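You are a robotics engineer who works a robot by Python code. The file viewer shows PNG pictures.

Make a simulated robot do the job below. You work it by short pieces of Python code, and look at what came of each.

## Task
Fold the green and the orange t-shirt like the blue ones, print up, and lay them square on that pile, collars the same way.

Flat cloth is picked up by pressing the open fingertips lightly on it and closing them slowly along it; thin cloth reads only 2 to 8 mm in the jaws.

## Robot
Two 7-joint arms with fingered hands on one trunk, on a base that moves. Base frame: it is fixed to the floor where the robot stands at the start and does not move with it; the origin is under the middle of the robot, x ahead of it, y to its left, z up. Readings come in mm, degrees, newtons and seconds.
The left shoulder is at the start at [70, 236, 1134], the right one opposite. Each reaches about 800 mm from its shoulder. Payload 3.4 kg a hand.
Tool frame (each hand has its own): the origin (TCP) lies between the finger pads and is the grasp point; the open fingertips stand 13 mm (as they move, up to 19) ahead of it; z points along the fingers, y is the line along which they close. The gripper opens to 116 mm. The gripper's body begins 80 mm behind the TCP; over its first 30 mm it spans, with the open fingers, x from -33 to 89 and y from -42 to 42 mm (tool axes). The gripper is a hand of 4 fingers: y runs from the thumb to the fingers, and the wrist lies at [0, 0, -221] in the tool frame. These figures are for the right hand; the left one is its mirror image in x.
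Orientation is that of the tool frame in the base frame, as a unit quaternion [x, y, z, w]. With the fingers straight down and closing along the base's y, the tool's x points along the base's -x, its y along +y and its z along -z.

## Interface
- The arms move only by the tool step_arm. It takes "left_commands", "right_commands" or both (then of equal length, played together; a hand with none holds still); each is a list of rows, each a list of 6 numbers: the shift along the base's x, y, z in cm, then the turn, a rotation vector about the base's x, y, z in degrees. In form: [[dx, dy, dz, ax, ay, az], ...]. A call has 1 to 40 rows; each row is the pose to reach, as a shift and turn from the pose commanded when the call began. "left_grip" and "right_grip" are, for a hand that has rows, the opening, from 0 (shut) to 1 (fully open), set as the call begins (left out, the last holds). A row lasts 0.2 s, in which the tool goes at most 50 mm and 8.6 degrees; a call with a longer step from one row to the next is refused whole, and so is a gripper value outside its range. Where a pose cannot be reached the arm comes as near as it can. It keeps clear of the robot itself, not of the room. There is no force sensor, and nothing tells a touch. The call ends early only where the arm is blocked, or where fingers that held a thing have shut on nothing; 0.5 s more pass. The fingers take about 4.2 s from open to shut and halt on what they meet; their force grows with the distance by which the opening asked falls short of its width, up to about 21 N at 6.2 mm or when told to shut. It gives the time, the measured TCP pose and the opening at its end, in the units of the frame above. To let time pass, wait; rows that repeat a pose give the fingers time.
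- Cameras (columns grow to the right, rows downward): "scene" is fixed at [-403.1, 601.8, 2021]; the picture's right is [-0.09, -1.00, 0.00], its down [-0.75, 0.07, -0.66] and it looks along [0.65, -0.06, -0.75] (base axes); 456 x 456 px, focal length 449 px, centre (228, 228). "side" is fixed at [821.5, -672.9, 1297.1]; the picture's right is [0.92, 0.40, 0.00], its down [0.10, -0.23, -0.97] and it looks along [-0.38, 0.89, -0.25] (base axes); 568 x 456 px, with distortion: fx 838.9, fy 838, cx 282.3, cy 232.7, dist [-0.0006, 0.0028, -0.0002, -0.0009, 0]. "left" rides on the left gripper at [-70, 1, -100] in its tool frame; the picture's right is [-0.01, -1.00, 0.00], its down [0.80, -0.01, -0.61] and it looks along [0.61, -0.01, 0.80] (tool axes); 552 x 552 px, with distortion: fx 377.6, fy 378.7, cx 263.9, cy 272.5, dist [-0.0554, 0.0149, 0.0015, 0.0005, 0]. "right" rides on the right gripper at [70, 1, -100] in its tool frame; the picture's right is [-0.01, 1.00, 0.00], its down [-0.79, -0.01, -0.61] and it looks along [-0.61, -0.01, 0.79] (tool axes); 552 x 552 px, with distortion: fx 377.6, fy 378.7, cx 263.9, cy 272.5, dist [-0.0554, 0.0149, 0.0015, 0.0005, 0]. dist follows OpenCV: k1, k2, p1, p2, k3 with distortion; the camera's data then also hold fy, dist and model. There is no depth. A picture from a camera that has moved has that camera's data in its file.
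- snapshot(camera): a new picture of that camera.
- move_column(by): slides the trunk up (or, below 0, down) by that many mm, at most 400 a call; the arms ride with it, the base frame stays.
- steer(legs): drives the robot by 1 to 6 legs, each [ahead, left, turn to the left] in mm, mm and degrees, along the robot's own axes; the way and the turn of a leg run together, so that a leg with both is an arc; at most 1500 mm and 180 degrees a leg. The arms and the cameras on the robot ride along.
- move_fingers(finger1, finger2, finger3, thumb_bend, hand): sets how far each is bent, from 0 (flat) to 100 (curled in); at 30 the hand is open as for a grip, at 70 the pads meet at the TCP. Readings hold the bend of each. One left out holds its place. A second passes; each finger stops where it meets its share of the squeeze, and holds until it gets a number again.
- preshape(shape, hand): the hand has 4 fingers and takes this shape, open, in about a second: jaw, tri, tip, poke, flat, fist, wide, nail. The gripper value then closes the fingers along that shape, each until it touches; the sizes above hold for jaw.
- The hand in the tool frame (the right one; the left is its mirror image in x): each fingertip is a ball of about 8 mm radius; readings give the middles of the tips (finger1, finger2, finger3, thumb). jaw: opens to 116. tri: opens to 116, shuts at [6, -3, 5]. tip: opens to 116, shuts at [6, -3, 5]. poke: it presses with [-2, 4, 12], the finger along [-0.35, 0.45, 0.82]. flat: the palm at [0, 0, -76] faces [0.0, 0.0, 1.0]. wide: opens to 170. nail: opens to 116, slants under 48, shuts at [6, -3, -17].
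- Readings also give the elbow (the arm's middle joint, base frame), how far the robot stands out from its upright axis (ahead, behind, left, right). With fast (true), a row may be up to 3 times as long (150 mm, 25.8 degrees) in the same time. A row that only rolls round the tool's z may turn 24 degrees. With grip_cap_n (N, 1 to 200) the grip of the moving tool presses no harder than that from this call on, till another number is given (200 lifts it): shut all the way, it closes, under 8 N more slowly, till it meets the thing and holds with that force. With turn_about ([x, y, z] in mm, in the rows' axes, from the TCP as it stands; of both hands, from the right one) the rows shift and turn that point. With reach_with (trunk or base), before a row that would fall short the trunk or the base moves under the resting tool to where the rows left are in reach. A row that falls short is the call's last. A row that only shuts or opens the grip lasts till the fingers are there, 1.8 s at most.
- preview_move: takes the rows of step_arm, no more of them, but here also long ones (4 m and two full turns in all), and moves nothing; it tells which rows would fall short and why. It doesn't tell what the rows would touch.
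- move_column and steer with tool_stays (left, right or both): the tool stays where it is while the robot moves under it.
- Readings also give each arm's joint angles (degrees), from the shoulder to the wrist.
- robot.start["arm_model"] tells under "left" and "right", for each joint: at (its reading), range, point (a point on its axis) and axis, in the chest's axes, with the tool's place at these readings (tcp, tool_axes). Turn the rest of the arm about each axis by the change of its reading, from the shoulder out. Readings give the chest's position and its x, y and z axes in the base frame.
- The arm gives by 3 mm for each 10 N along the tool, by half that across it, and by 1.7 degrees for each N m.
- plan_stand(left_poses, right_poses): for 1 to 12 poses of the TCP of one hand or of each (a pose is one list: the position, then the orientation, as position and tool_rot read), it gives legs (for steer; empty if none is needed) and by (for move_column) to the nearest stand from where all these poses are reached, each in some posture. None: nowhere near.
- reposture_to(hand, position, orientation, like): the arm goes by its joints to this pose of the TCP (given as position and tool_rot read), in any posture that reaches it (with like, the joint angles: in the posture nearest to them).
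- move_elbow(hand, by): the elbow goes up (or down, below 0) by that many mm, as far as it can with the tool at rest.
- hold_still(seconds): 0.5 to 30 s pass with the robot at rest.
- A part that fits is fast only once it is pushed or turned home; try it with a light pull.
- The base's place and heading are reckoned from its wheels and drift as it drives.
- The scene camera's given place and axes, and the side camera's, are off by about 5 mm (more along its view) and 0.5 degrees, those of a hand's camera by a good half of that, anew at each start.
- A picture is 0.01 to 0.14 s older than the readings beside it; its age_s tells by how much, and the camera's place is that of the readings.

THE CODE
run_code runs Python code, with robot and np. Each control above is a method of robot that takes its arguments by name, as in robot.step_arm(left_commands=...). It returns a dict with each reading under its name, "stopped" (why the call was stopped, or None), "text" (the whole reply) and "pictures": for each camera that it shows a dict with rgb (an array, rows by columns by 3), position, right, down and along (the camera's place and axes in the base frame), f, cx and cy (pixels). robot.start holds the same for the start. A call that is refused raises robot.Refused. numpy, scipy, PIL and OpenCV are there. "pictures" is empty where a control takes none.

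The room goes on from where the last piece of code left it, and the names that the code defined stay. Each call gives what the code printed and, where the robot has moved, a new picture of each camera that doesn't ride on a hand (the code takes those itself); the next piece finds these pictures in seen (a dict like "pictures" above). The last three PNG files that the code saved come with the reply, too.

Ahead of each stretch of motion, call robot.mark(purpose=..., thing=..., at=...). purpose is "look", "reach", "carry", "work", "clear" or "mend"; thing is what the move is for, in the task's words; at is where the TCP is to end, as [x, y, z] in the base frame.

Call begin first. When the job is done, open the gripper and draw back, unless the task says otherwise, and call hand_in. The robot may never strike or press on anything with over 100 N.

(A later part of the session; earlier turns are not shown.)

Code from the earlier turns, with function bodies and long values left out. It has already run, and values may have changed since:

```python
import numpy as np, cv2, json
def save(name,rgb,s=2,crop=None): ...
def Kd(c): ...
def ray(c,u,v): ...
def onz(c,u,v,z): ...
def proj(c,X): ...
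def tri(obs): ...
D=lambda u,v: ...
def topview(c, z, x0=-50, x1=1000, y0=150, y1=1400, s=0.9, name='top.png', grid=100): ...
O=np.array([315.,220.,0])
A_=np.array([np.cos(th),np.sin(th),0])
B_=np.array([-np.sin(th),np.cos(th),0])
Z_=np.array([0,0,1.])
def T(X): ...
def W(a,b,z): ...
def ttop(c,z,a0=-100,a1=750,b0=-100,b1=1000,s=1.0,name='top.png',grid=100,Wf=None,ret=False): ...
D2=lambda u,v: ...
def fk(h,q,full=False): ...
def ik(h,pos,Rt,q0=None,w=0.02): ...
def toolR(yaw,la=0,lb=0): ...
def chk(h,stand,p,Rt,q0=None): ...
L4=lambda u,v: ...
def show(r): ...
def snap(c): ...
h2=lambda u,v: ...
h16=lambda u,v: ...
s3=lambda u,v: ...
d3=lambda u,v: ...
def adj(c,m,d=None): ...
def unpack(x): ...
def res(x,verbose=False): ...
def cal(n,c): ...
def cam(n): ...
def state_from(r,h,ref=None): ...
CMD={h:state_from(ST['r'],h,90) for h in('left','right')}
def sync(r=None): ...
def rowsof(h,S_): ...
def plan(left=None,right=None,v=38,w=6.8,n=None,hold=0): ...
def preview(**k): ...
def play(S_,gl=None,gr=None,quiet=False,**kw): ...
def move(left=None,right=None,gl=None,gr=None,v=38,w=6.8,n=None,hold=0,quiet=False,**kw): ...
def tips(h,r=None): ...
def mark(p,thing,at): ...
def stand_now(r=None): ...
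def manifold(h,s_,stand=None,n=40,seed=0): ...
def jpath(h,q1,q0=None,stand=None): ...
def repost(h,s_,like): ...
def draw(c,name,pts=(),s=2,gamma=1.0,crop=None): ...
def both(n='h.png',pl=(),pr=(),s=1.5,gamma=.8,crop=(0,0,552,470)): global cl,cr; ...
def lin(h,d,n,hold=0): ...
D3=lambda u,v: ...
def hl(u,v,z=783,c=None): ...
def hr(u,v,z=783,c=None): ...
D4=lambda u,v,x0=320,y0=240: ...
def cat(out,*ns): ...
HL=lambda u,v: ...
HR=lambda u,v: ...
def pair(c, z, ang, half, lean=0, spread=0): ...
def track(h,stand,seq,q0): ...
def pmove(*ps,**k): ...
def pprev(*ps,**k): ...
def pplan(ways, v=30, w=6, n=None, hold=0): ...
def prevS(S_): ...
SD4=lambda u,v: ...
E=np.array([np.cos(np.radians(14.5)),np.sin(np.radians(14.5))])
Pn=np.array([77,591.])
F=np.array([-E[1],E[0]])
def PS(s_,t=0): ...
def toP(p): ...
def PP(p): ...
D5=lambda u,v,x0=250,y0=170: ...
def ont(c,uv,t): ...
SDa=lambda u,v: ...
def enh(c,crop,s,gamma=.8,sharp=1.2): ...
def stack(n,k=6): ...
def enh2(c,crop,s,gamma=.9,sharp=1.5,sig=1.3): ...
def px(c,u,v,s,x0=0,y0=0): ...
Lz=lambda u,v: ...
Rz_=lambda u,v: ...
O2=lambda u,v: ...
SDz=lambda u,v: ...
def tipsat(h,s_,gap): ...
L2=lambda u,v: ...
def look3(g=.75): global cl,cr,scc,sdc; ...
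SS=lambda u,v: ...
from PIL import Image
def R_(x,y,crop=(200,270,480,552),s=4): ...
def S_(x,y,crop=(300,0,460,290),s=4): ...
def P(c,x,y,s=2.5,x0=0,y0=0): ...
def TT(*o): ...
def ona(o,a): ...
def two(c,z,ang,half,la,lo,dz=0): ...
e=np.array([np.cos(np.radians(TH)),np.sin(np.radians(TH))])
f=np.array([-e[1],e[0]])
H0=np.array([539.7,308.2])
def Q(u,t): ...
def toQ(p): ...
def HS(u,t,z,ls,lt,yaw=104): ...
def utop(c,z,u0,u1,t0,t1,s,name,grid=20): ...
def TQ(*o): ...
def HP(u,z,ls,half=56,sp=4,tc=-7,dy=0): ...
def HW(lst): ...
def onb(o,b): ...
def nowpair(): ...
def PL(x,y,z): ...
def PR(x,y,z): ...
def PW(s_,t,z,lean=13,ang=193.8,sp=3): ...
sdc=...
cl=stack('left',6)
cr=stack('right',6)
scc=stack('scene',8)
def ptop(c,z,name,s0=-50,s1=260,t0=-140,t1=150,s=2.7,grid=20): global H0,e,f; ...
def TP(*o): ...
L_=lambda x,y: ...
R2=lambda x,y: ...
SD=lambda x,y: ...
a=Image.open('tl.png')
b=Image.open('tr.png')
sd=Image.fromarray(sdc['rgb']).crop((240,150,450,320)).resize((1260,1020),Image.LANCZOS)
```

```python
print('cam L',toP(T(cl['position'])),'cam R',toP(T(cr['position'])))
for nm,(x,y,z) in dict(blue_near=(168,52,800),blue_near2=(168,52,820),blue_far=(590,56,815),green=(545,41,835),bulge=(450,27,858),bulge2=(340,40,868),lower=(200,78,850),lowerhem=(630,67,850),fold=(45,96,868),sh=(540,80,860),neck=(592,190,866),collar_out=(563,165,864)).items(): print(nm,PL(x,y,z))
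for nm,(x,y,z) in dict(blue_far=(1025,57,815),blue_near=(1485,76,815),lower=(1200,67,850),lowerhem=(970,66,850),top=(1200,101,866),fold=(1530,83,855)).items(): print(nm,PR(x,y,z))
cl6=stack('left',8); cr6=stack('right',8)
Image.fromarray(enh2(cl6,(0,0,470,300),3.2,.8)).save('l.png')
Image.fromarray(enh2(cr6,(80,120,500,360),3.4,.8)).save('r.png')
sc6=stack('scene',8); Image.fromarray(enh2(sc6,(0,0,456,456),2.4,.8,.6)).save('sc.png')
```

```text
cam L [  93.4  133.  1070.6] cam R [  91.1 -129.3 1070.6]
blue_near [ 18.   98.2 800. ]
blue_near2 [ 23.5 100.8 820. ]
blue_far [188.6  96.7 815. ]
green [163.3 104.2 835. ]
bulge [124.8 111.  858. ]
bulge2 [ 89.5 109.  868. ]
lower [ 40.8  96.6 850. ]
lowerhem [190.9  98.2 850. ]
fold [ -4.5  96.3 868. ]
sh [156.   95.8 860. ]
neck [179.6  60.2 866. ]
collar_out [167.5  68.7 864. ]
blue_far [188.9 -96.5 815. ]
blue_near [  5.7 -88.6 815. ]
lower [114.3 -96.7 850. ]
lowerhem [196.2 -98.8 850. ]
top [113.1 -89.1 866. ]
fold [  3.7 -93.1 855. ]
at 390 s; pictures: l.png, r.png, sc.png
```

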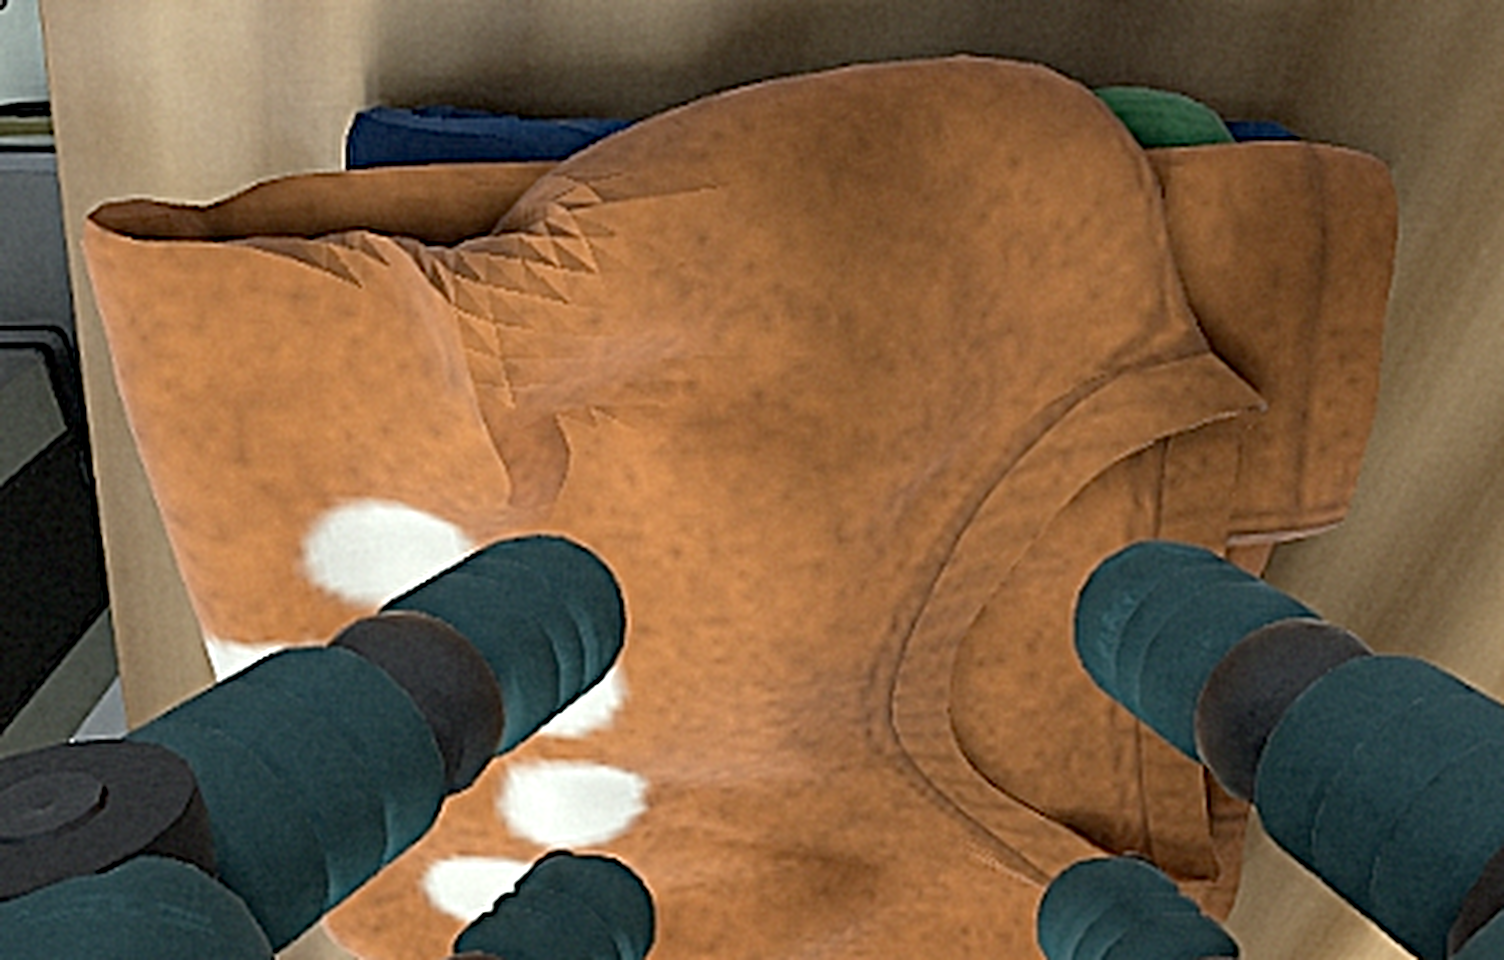

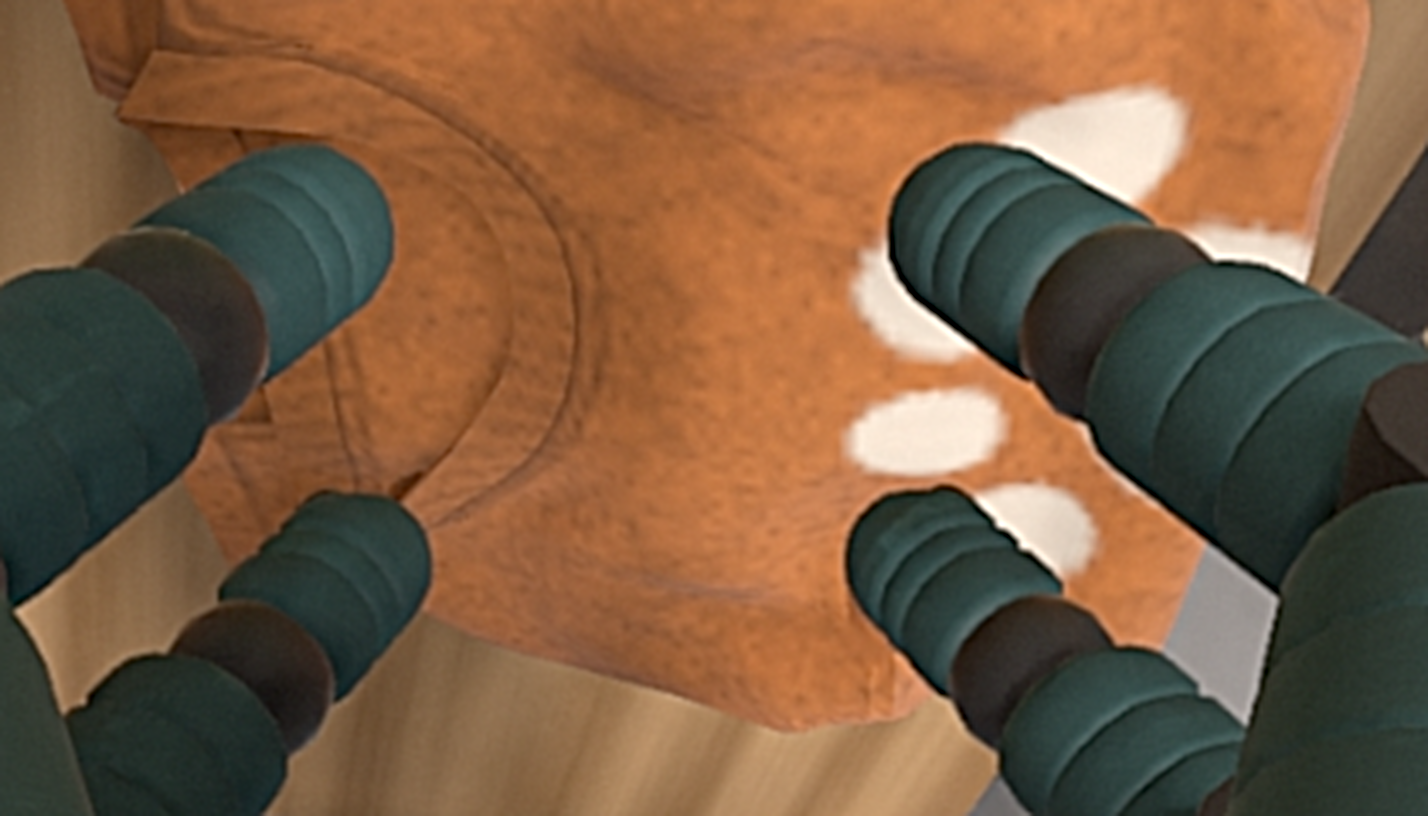

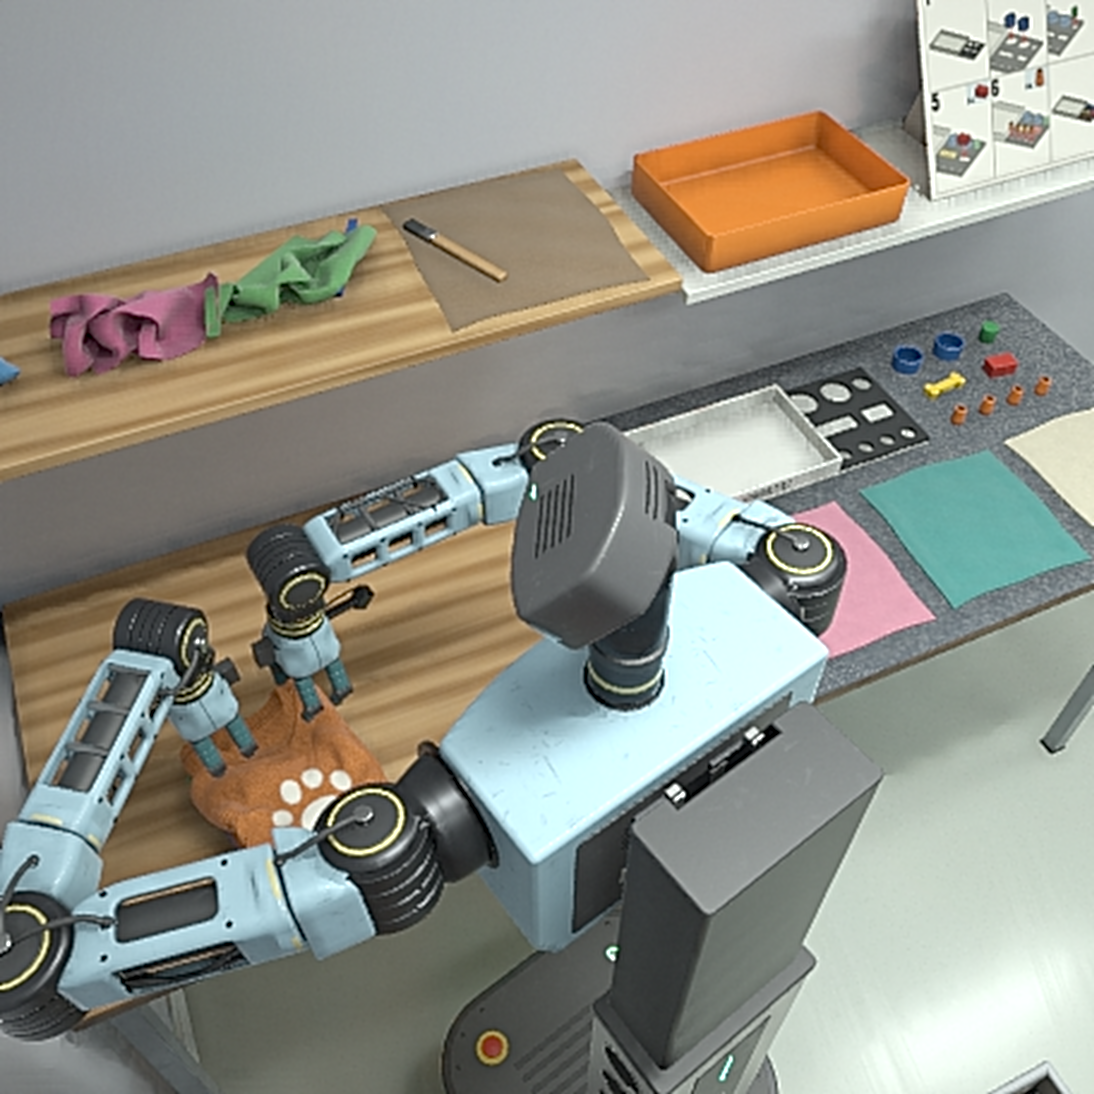

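```python
def LS(s_,t,z,yaw=208,la=0,lb=0): return (*PS(s_,t),z,yaw,la,lb)
g=LS(151,72,905)
print([toP(x).tolist() for x in tipsat('left',g,26)])
S=plan(left=[g],v=22,hold=1)
if prevS(S):
    mark('reach','left shoulder of the orange t-shirt',LS(151,72,866))
    play(S,gl=26)
    print([toP(x).tolist() for x in tips('left')])
    cl7=stack('left',8); Image.fromarray(enh2(cl7,(0,0,552,400),2.6,.8)).save('l.png')
```

```text
[[126.1, 85.5, 900.0], [135.0, 48.7, 900.0], [175.8, 58.4, 900.0], [167.0, 95.3, 900.0]]
6 rows: ['every row is in reach']
stop: None t 391.7 base [-173.4  314. ] 12.4 chest z 1197.5
  left [204.7 698.4 904.9] gap 25.9 bend [62.0, 61.0, 61.0, 61.0] q [73, 65, -82, 108, -99, 85, 58] elb [ -74.   823.2 1160. ]
  right [186.2 562.3 975.2] gap 42.6 bend [55.0, 55.0, 55.0, 56.0] q [88, -12, -88, 73, 84, -88, -96] elb [ 182.9  241.1 1191. ]
  err left [-0.4 -0.1 -0.1 -0.  -0.1  0.1]
[[127.7, 85.7, 900.9], [134.4, 48.6, 899.1], [175.5, 58.4, 901.5], [167.0, 94.6, 899.5]]
at 392 s; pictures: scene, side, l.png
```

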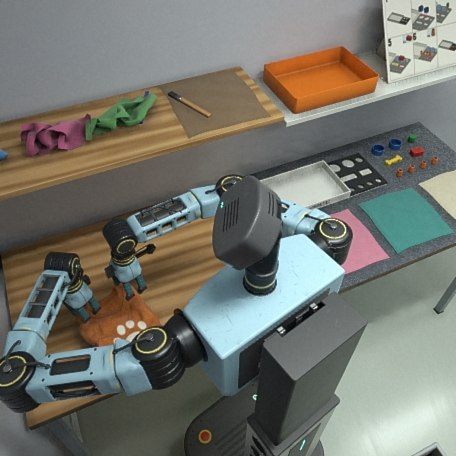

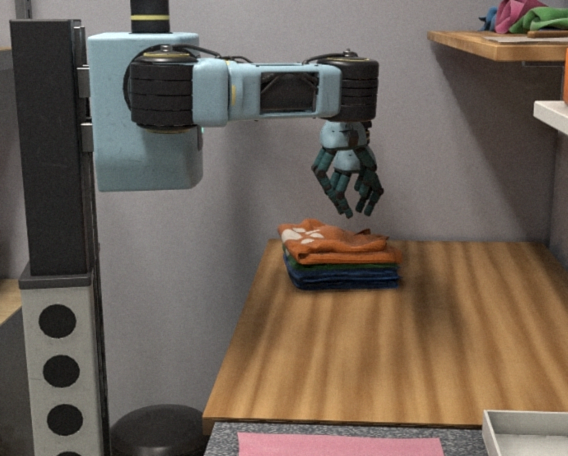

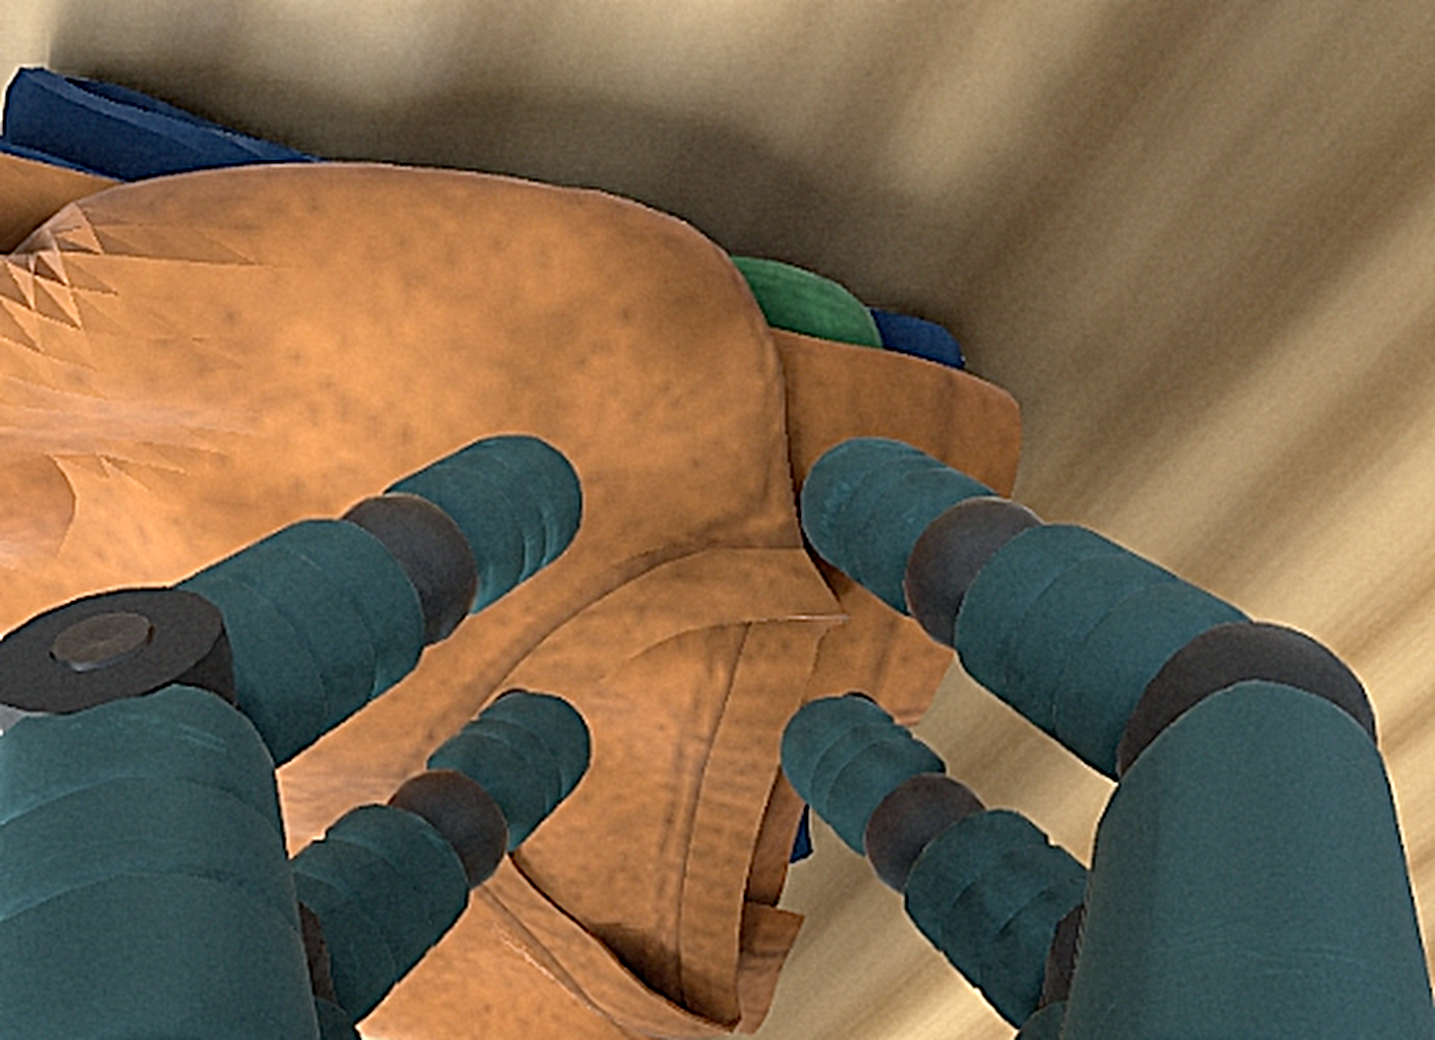

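```python
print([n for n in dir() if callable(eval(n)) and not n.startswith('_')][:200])
```

```text
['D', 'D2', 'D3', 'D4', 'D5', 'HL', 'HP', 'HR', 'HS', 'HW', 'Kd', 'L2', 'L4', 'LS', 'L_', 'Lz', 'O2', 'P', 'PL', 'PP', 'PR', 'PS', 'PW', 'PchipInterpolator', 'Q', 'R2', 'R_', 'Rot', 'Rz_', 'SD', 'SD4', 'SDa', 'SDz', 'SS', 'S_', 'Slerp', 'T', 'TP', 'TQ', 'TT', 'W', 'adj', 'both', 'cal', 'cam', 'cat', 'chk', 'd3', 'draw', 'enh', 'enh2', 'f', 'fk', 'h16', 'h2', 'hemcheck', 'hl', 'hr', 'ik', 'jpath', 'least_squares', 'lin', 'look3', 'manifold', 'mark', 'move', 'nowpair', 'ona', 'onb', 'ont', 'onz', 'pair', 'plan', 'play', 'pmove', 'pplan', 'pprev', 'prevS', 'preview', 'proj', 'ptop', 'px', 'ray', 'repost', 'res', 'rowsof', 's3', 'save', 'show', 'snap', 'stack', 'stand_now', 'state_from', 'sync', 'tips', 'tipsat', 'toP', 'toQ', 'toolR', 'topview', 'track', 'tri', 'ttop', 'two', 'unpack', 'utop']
at 392 s; pictures: none, as the robot has not moved
```

```python
def hp(c,sg=3):
    g=np.log(np.asarray(c['rgb'],np.float32)[...,:2].sum(-1)+5); return cv2.GaussianBlur(g,(0,0),.8)-cv2.GaussianBlur(g,(0,0),sg*2)
def sweep(c1,c2,s_,t,r=8,zs=np.arange(835,900,.5)):
    g1,g2=hp(c1,3),hp(c2,4.4); d=np.arange(-r,r+.1,.5); ds,dt=np.meshgrid(d,d)
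    ab=Pn+(s_+ds)[...,None]*E+(t+dt)[...,None]*F; out=[]
    for z in zs:
        X=(O+ab[...,:1]*A_+ab[...,1:]*B_+z*Z_).reshape(-1,3); v=[]
        for c,g in((c1,g1),(c2,g2)):
            p=proj(c,X).reshape(len(d),len(d),2).astype(np.float32); w=cv2.remap(g,p[...,0],p[...,1],cv2.INTER_LINEAR).ravel(); w=w-w.mean(); v.append(w/np.linalg.norm(w))
        out.append(v[0]@v[1])
    i=np.argmax(out); return zs[i],round(float(out[i]),2)
for t in (100,90,80,70,60,50):
    print(t,[ (s_,)+sweep(cl6,cl7,s_,t) for s_ in (60,80,100,115,130,145,160,175,190)])
print('neck',TP(px(cl6,1263,405,3.2),px(cl7,848,618,2.6)))
print('collar out',TP(px(cl6,1213,351,3.2),px(cl7,803,548,2.6)))
print('hem corner',TP(px(cl6,1392,178,3.2),px(cl7,1019,403,2.6)))
print('sh dent',TP(px(cl6,1162,190,3.2),px(cl7,783,368,2.6)))
```

```text
code160:10: RuntimeWarning: invalid value encountered in divide
  p=proj(c,X).reshape(len(d),len(d),2).astype(np.float32); w=cv2.remap(g,p[...,0],p[...,1],cv2.INTER_LINEAR).ravel(); w=w-w.mean(); v.append(w/np.linalg.norm(w))
100 [(60, np.float64(897.5), nan), (80, np.float64(875.0), 0.91), (100, np.float64(864.5), 0.92), (115, np.float64(842.5), 0.82), (130, np.float64(836.0), 0.8), (145, np.float64(837.5), 0.91), (160, np.float64(839.5), 0.67), (175, np.float64(835.0), 0.74), (190, np.float64(835.0), 0.8)]
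90 [(60, np.float64(844.5), 0.78), (80, np.float64(876.0), 0.85), (100, np.float64(867.5), 0.83), (115, np.float64(862.5), 0.71), (130, np.float64(856.5), 0.78), (145, np.float64(855.0), 0.73), (160, np.float64(840.0), 0.72), (175, np.float64(835.0), 0.9), (190, np.float64(835.0), 0.86)]
80 [(60, np.float64(884.0), 0.49), (80, np.float64(876.5), 0.65), (100, np.float64(867.5), 0.38), (115, np.float64(845.5), 0.29), (130, np.float64(879.5), 0.16), (145, np.float64(853.0), 0.85), (160, np.float64(848.0), 0.93), (175, np.float64(848.5), 0.62), (190, np.float64(887.5), 0.15)]
70 [(60, np.float64(866.5), 0.54), (80, np.float64(870.5), 0.8), (100, np.float64(881.0), 0.06), (115, np.float64(894.0), 0.25), (130, np.float64(899.5), 0.43), (145, np.float64(850.0), 0.67), (160, np.float64(851.0), 0.88), (175, np.float64(858.0), 0.72), (190, np.float64(871.5), 0.23)]
60 [(60, np.float64(873.5), 0.84), (80, np.float64(871.5), 0.13), (100, np.float64(888.5), 0.25), (115, np.float64(862.5), 0.27), (130, np.float64(889.5), 0.56), (145, np.float64(853.0), 0.85), (160, np.float64(854.0), 0.86), (175, np.float64(858.5), 0.81), (190, np.float64(874.5), 0.21)]
50 [(60, np.float64(870.5), 0.45), (80, np.float64(892.5), 0.1), (100, np.float64(867.0), 0.26), (115, np.float64(835.0), 0.16), (130, np.float64(873.5), 0.51), (145, np.float64(856.5), 0.92), (160, np.float64(858.5), 0.87), (175, np.float64(859.0), 0.63), (190, np.float64(858.0), 0.63)]
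neck ([181.6, 58.6, 861.4], array([0.4, 0.4]))
collar out ([171.6, 67.3, 857.4], array([0.7, 0.9]))
hem corner ([212.0, 89.2, 823.0], array([2.8, 3.4]))
sh dent ([161.9, 91.1, 844.9], array([1.9, 2.5]))
at 392 s; pictures: none, as the robot has not moved
```

```python
g1=LS(149.5,100,880); g=LS(149.5,100,853)
print([toP(x).tolist() for x in tipsat('left',g,32)])
S=plan(left=[g1,g],v=16,hold=1)
if prevS(S):
    mark('reach','left shoulder of the orange t-shirt',g)
    play(S,gl=32)
    print([toP(x).tolist() for x in tips('left')])
    c1=stack('left',3)
    Image.fromarray(enh2(c1,(80,100,470,400),3,.8)).save('l.png')
```

```text
[[121.7, 112.9, 848.0], [130.6, 75.9, 848.0], [177.3, 87.1, 848.0], [168.4, 124.1, 848.0]]
6 rows: ['every row is in reach']
stop: None t 393.3 base [-173.4  314. ] 12.4 chest z 1197.5
  left [196.8 725.1 853.6] gap 31.8 bend [59.0, 59.0, 59.0, 59.0] q [67, 66, -84, 103, -102, 77, 53] elb [ -84.4  823.5 1148. ]
  right [186.2 562.2 975.2] gap 42.6 bend [55.0, 55.0, 55.0, 56.0] q [88, -12, -88, 73, 84, -88, -96] elb [ 182.9  241.1 1191. ]
  err left [ 0.1 -0.2  0.6 -0.  -0.1  0.1]
[[121.7, 112.3, 849.8], [130.7, 76.1, 848.8], [177.1, 87.0, 849.2], [169.1, 123.3, 848.4]]
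at 393 s; pictures: scene, side, l.png
```

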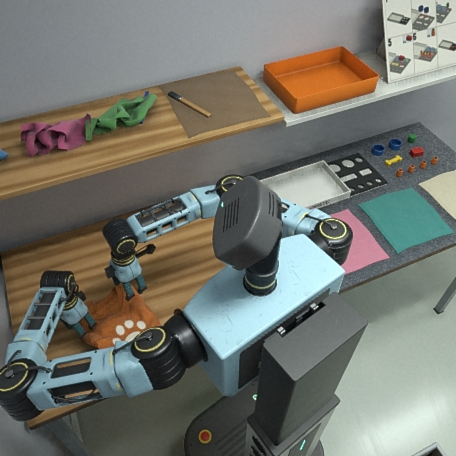

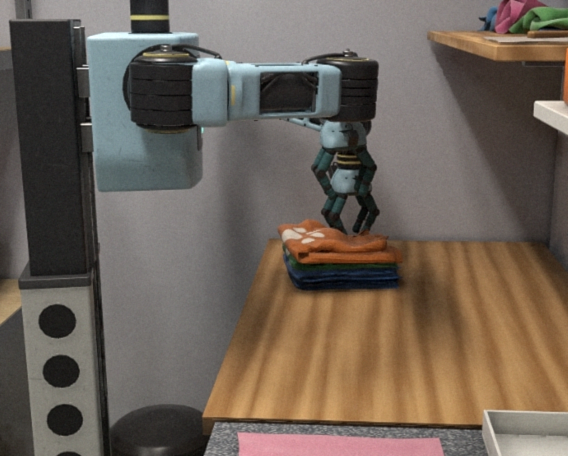

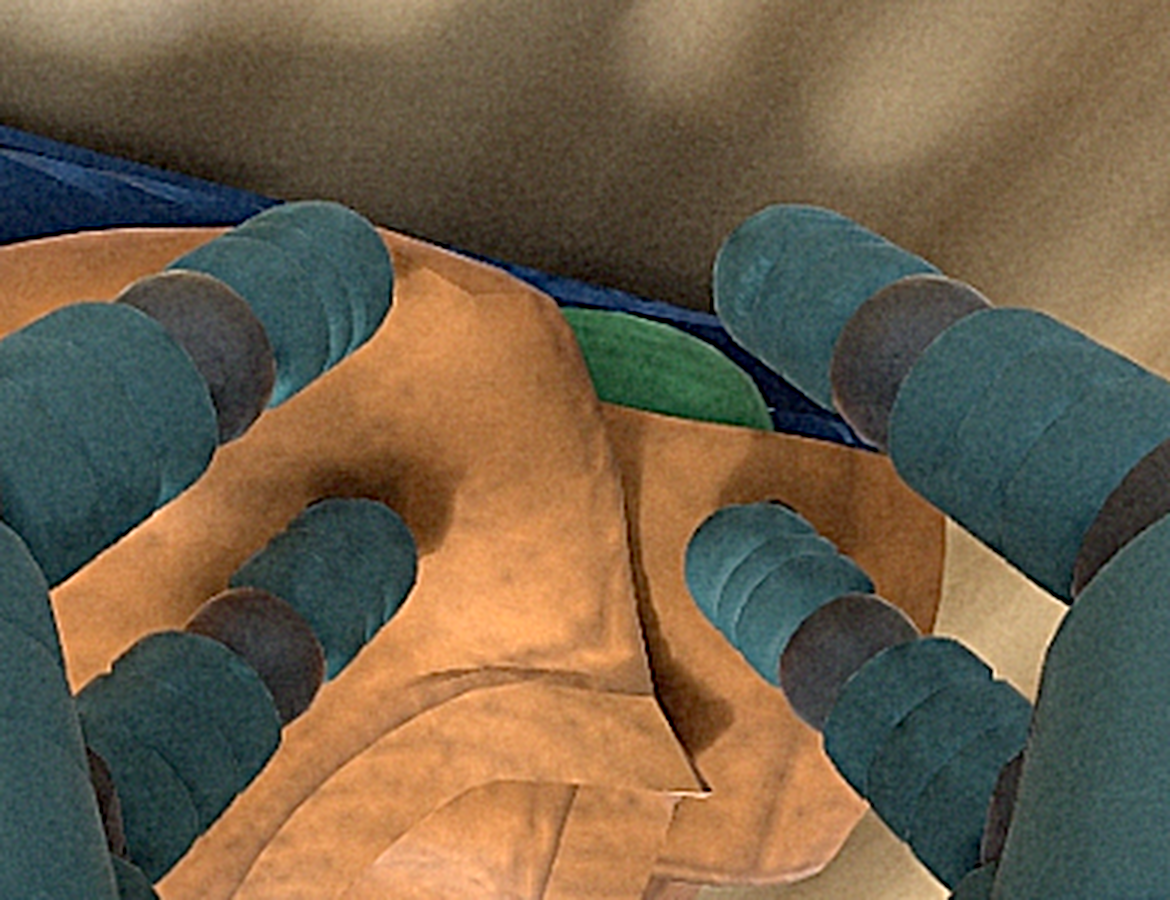

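```python
mark('work','left shoulder of the orange t-shirt',CMD['left'])
r=play({'left':lin('left',[0,0,0],1)},gl=0)
print([toP(x).tolist() for x in tips('left')])
c1=stack('left',3)
Image.fromarray(enh2(c1,(80,100,470,400),3,.8)).save('l.png')
```

```text
stop: None t 395.2 base [-173.4  314. ] 12.4 chest z 1197.5
  left [196.5 724.6 853.3] gap 0.0 bend [66.0, 72.0, 66.0, 70.0] q [67, 66, -84, 104, -102, 77, 53] elb [ -84.4  823.5 1148. ]
  right [186.1 562.2 975.2] gap 42.6 bend [55.0, 55.0, 55.0, 56.0] q [88, -12, -88, 73, 84, -88, -96] elb [ 182.9  241.1 1191. ]
  err left [-0.2 -0.7  0.3 -0.1 -0.1  0.1]
[[130.9, 114.4, 848.4], [149.3, 80.3, 848.4], [166.1, 83.3, 848.5], [145.7, 117.4, 848.4]]
at 395 s; pictures: scene, side, l.png
```

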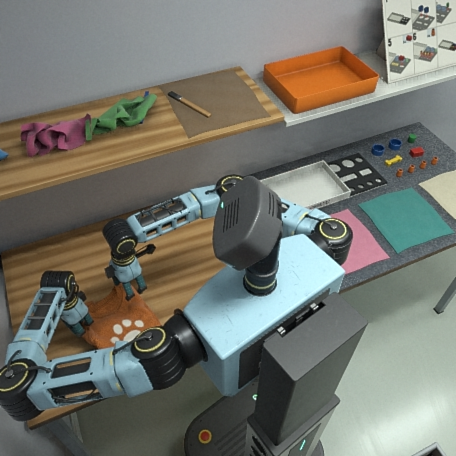

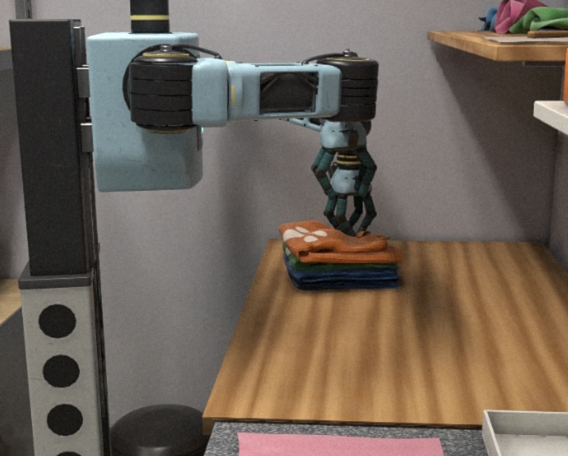

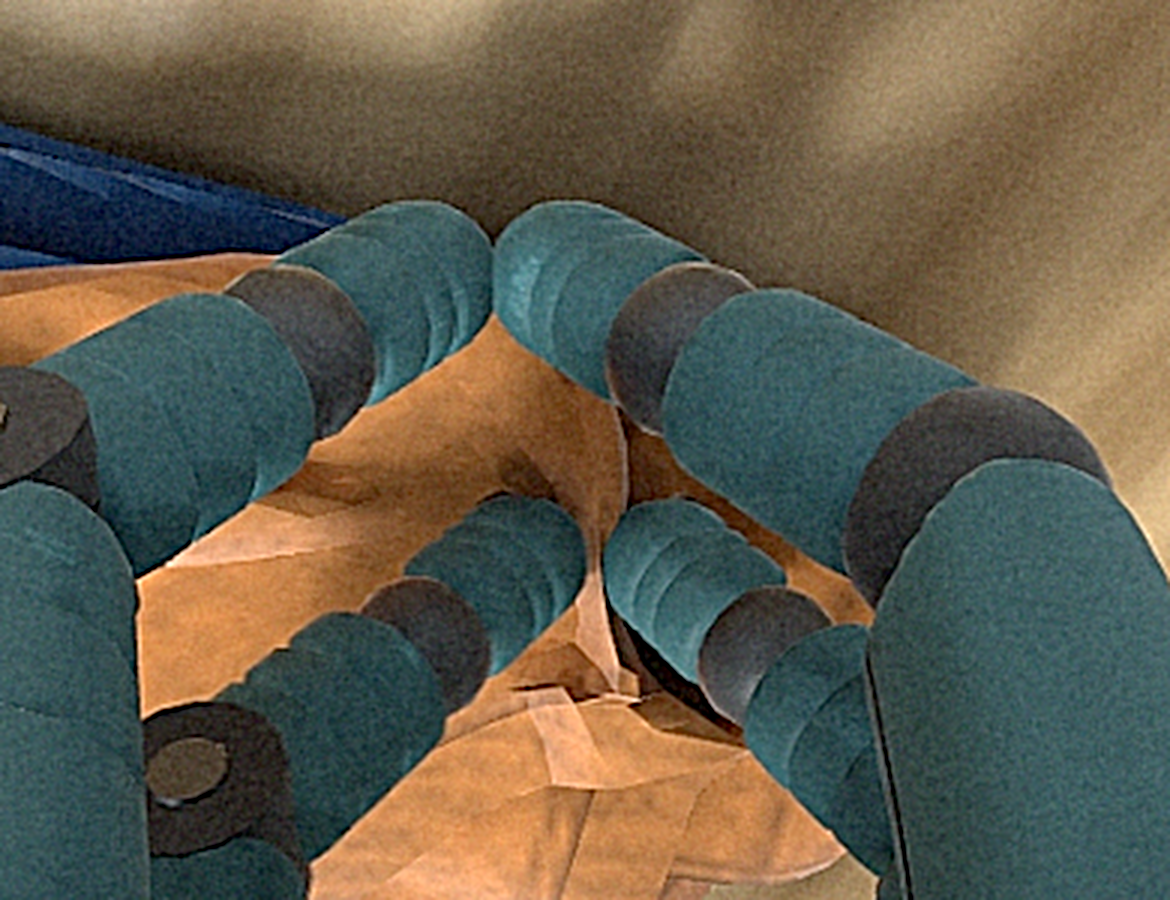

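```python
g1=LS(154,97,863); g=LS(166,89,865)
S=plan(left=[g1,g],v=6,hold=1)
if prevS(S):
    mark('work','left shoulder of the orange t-shirt',g)
    play(S)
    print([toP(x).tolist() for x in tips('left')])
    look3()
    sd=stack('side',6); Image.fromarray(enh2(sd,(260,190,430,300),7,.8,.8)).save('sd.png')
```

```text
6 rows: ['every row is in reach']
stop: None t 397.4 base [-173.4  314. ] 12.4 chest z 1197.8
  left [215.2 718.4 865.2] gap 0.0 bend [68.0, 72.0, 67.0, 70.0] q [71, 63, -86, 100, -101, 79, 54] elb [ -67.   818.7 1151. ]
  right [186.3 562.2 975.2] gap 42.6 bend [55.0, 55.0, 55.0, 56.0] q [88, -12, -88, 73, 84, -88, -96] elb [ 182.9  241.1 1191. ]
  err left [-0.2 -0.3  0.2 -0.1 -0.1  0.1]
[[150.9, 104.5, 862.2], [167.5, 69.8, 860.0], [182.0, 73.1, 859.8], [159.4, 106.1, 862.5]]
at 399 s; pictures: scene, side, h.png, sd.png
```

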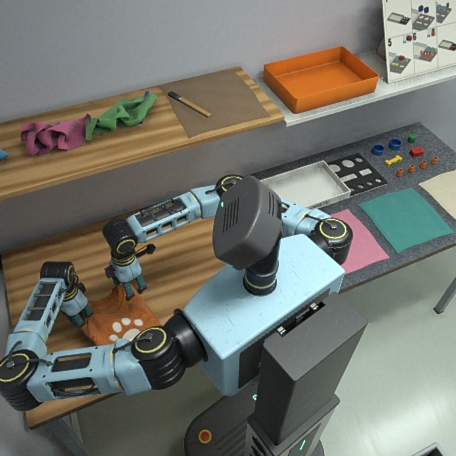

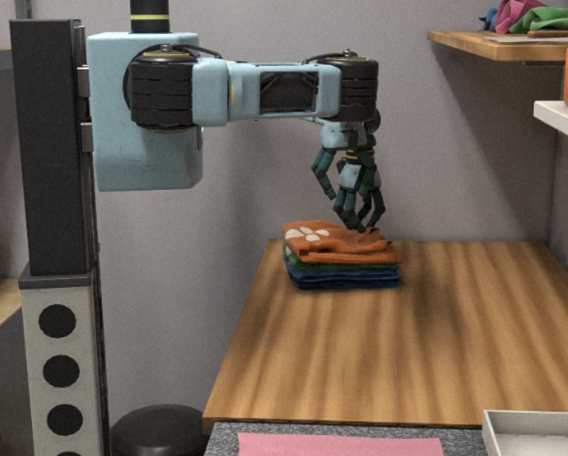

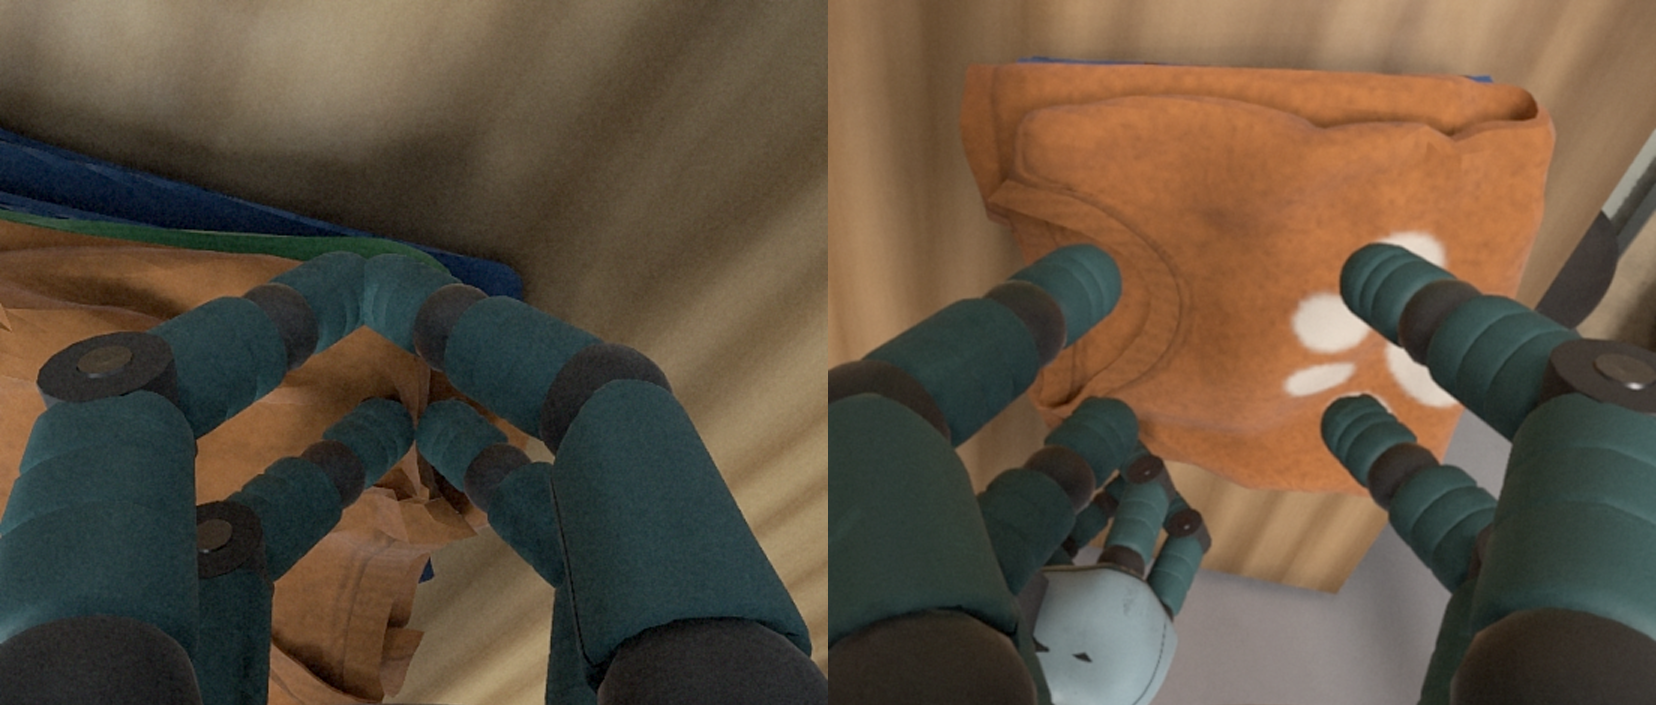

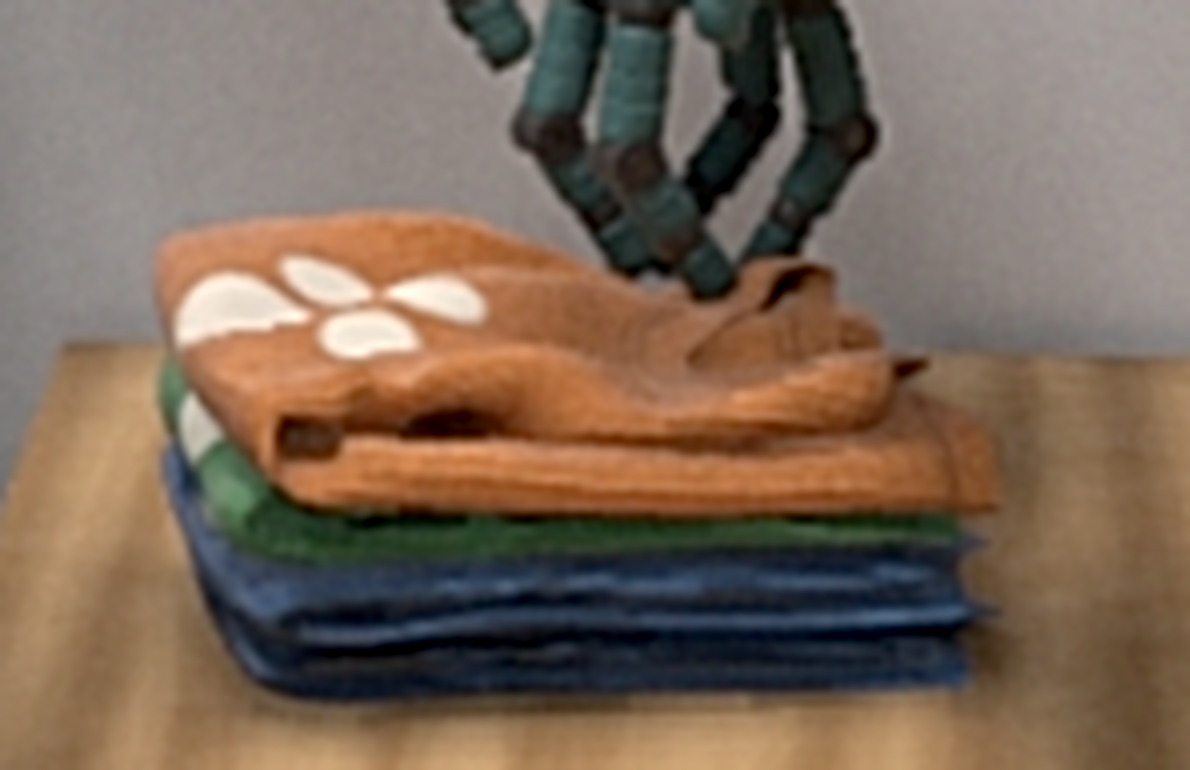

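```python
cr=stack('right',5); cl=stack('left',5)
ptop(cl,856,'tl.png'); ptop(cr,866,'tr.png'); cat('t2.png','tl.png','tr.png')
```

```text
at 399 s; pictures: t2.png
```

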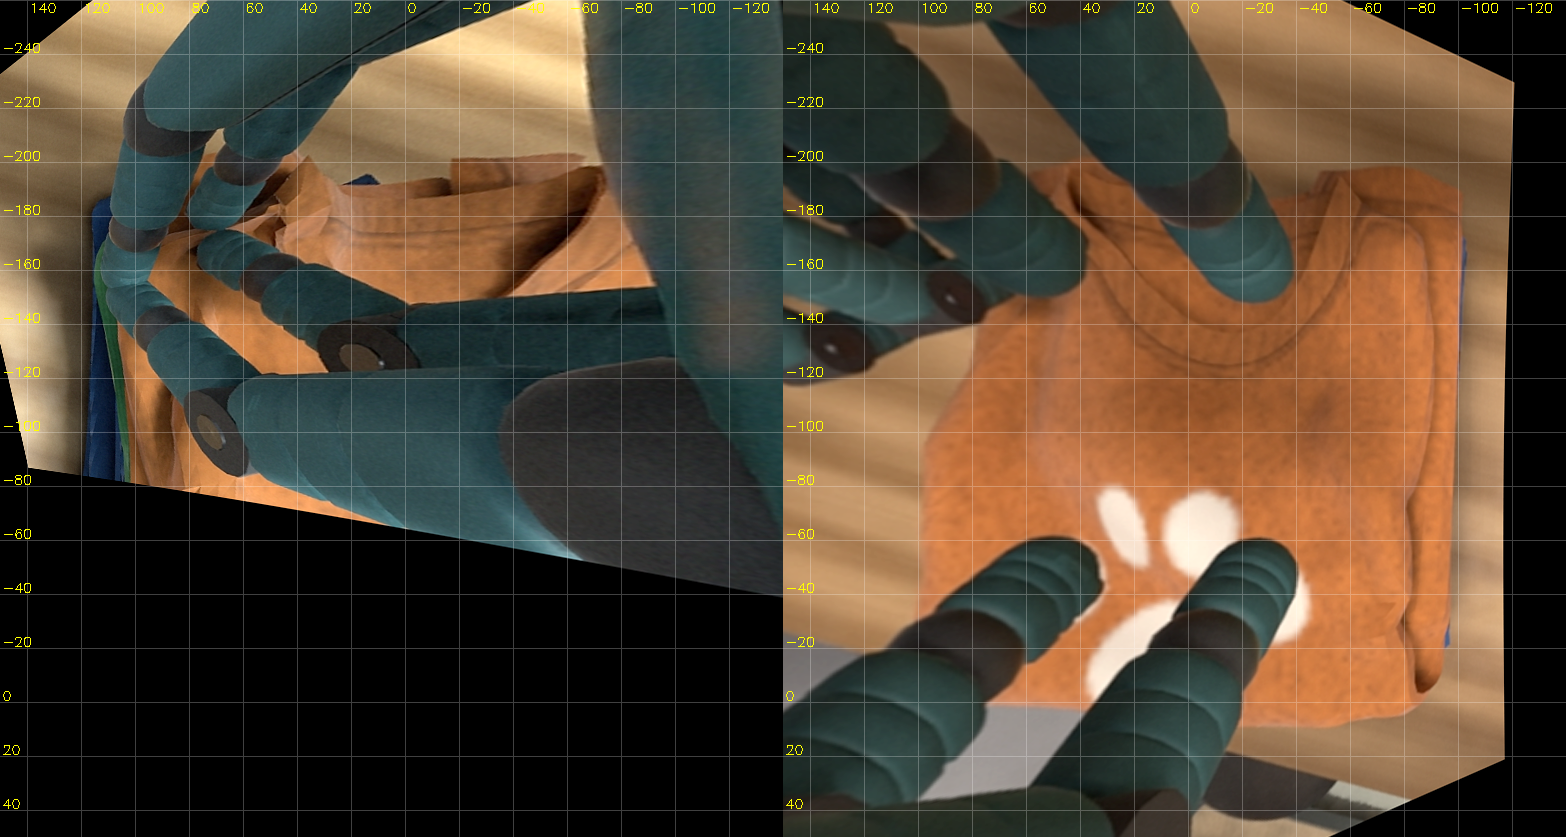

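```python
mark('clear','left shoulder of the orange t-shirt',LS(110,62,975))
S={'left':np.array([LS(167,91,862),LS(168.5,92.5,861),LS(171,93.5,861),LS(173,94,863),LS(174,94,868),LS(174,94,878),LS(172,93,893)])}
if prevS(S):
    play(S,gl=24,quiet=True)
    c1=stack('left',1)
    S=plan(left=[LS(160,85,925,205),LS(112,62,975,194)],v=24,hold=1)
    if prevS(S): play(S,gl=44)
    look3()
    sd=stack('side',6); Image.fromarray(enh2(sd,(260,190,430,300),7,.8,.8)).save('sd.png')
    ptop(cl,866,'tl.png'); ptop(cr,866,'tr.png'); cat('t2.png','tl.png','tr.png')
```

```text
7 rows: ['every row is in reach']
7 rows: ['every row is in reach']
stop: None t 403.0 base [-173.4  314. ] 12.4 chest z 1197.8
  left [169.4 678.8 975. ] gap 44.3 bend [55.0, 55.0, 55.0, 55.0] q [79, 71, -78, 120, -92, 93, 50] elb [ -95.8  830.5 1182. ]
  right [186.3 562.3 975.1] gap 42.6 bend [55.0, 55.0, 55.0, 56.0] q [88, -12, -88, 73, 84, -88, -96] elb [ 182.9  241.1 1191. ]
  err left [-0.5 -0.2 -0.   0.1 -0.2 -0.1]
at 403 s; pictures: scene, side, h.png, sd.png, t2.png
```

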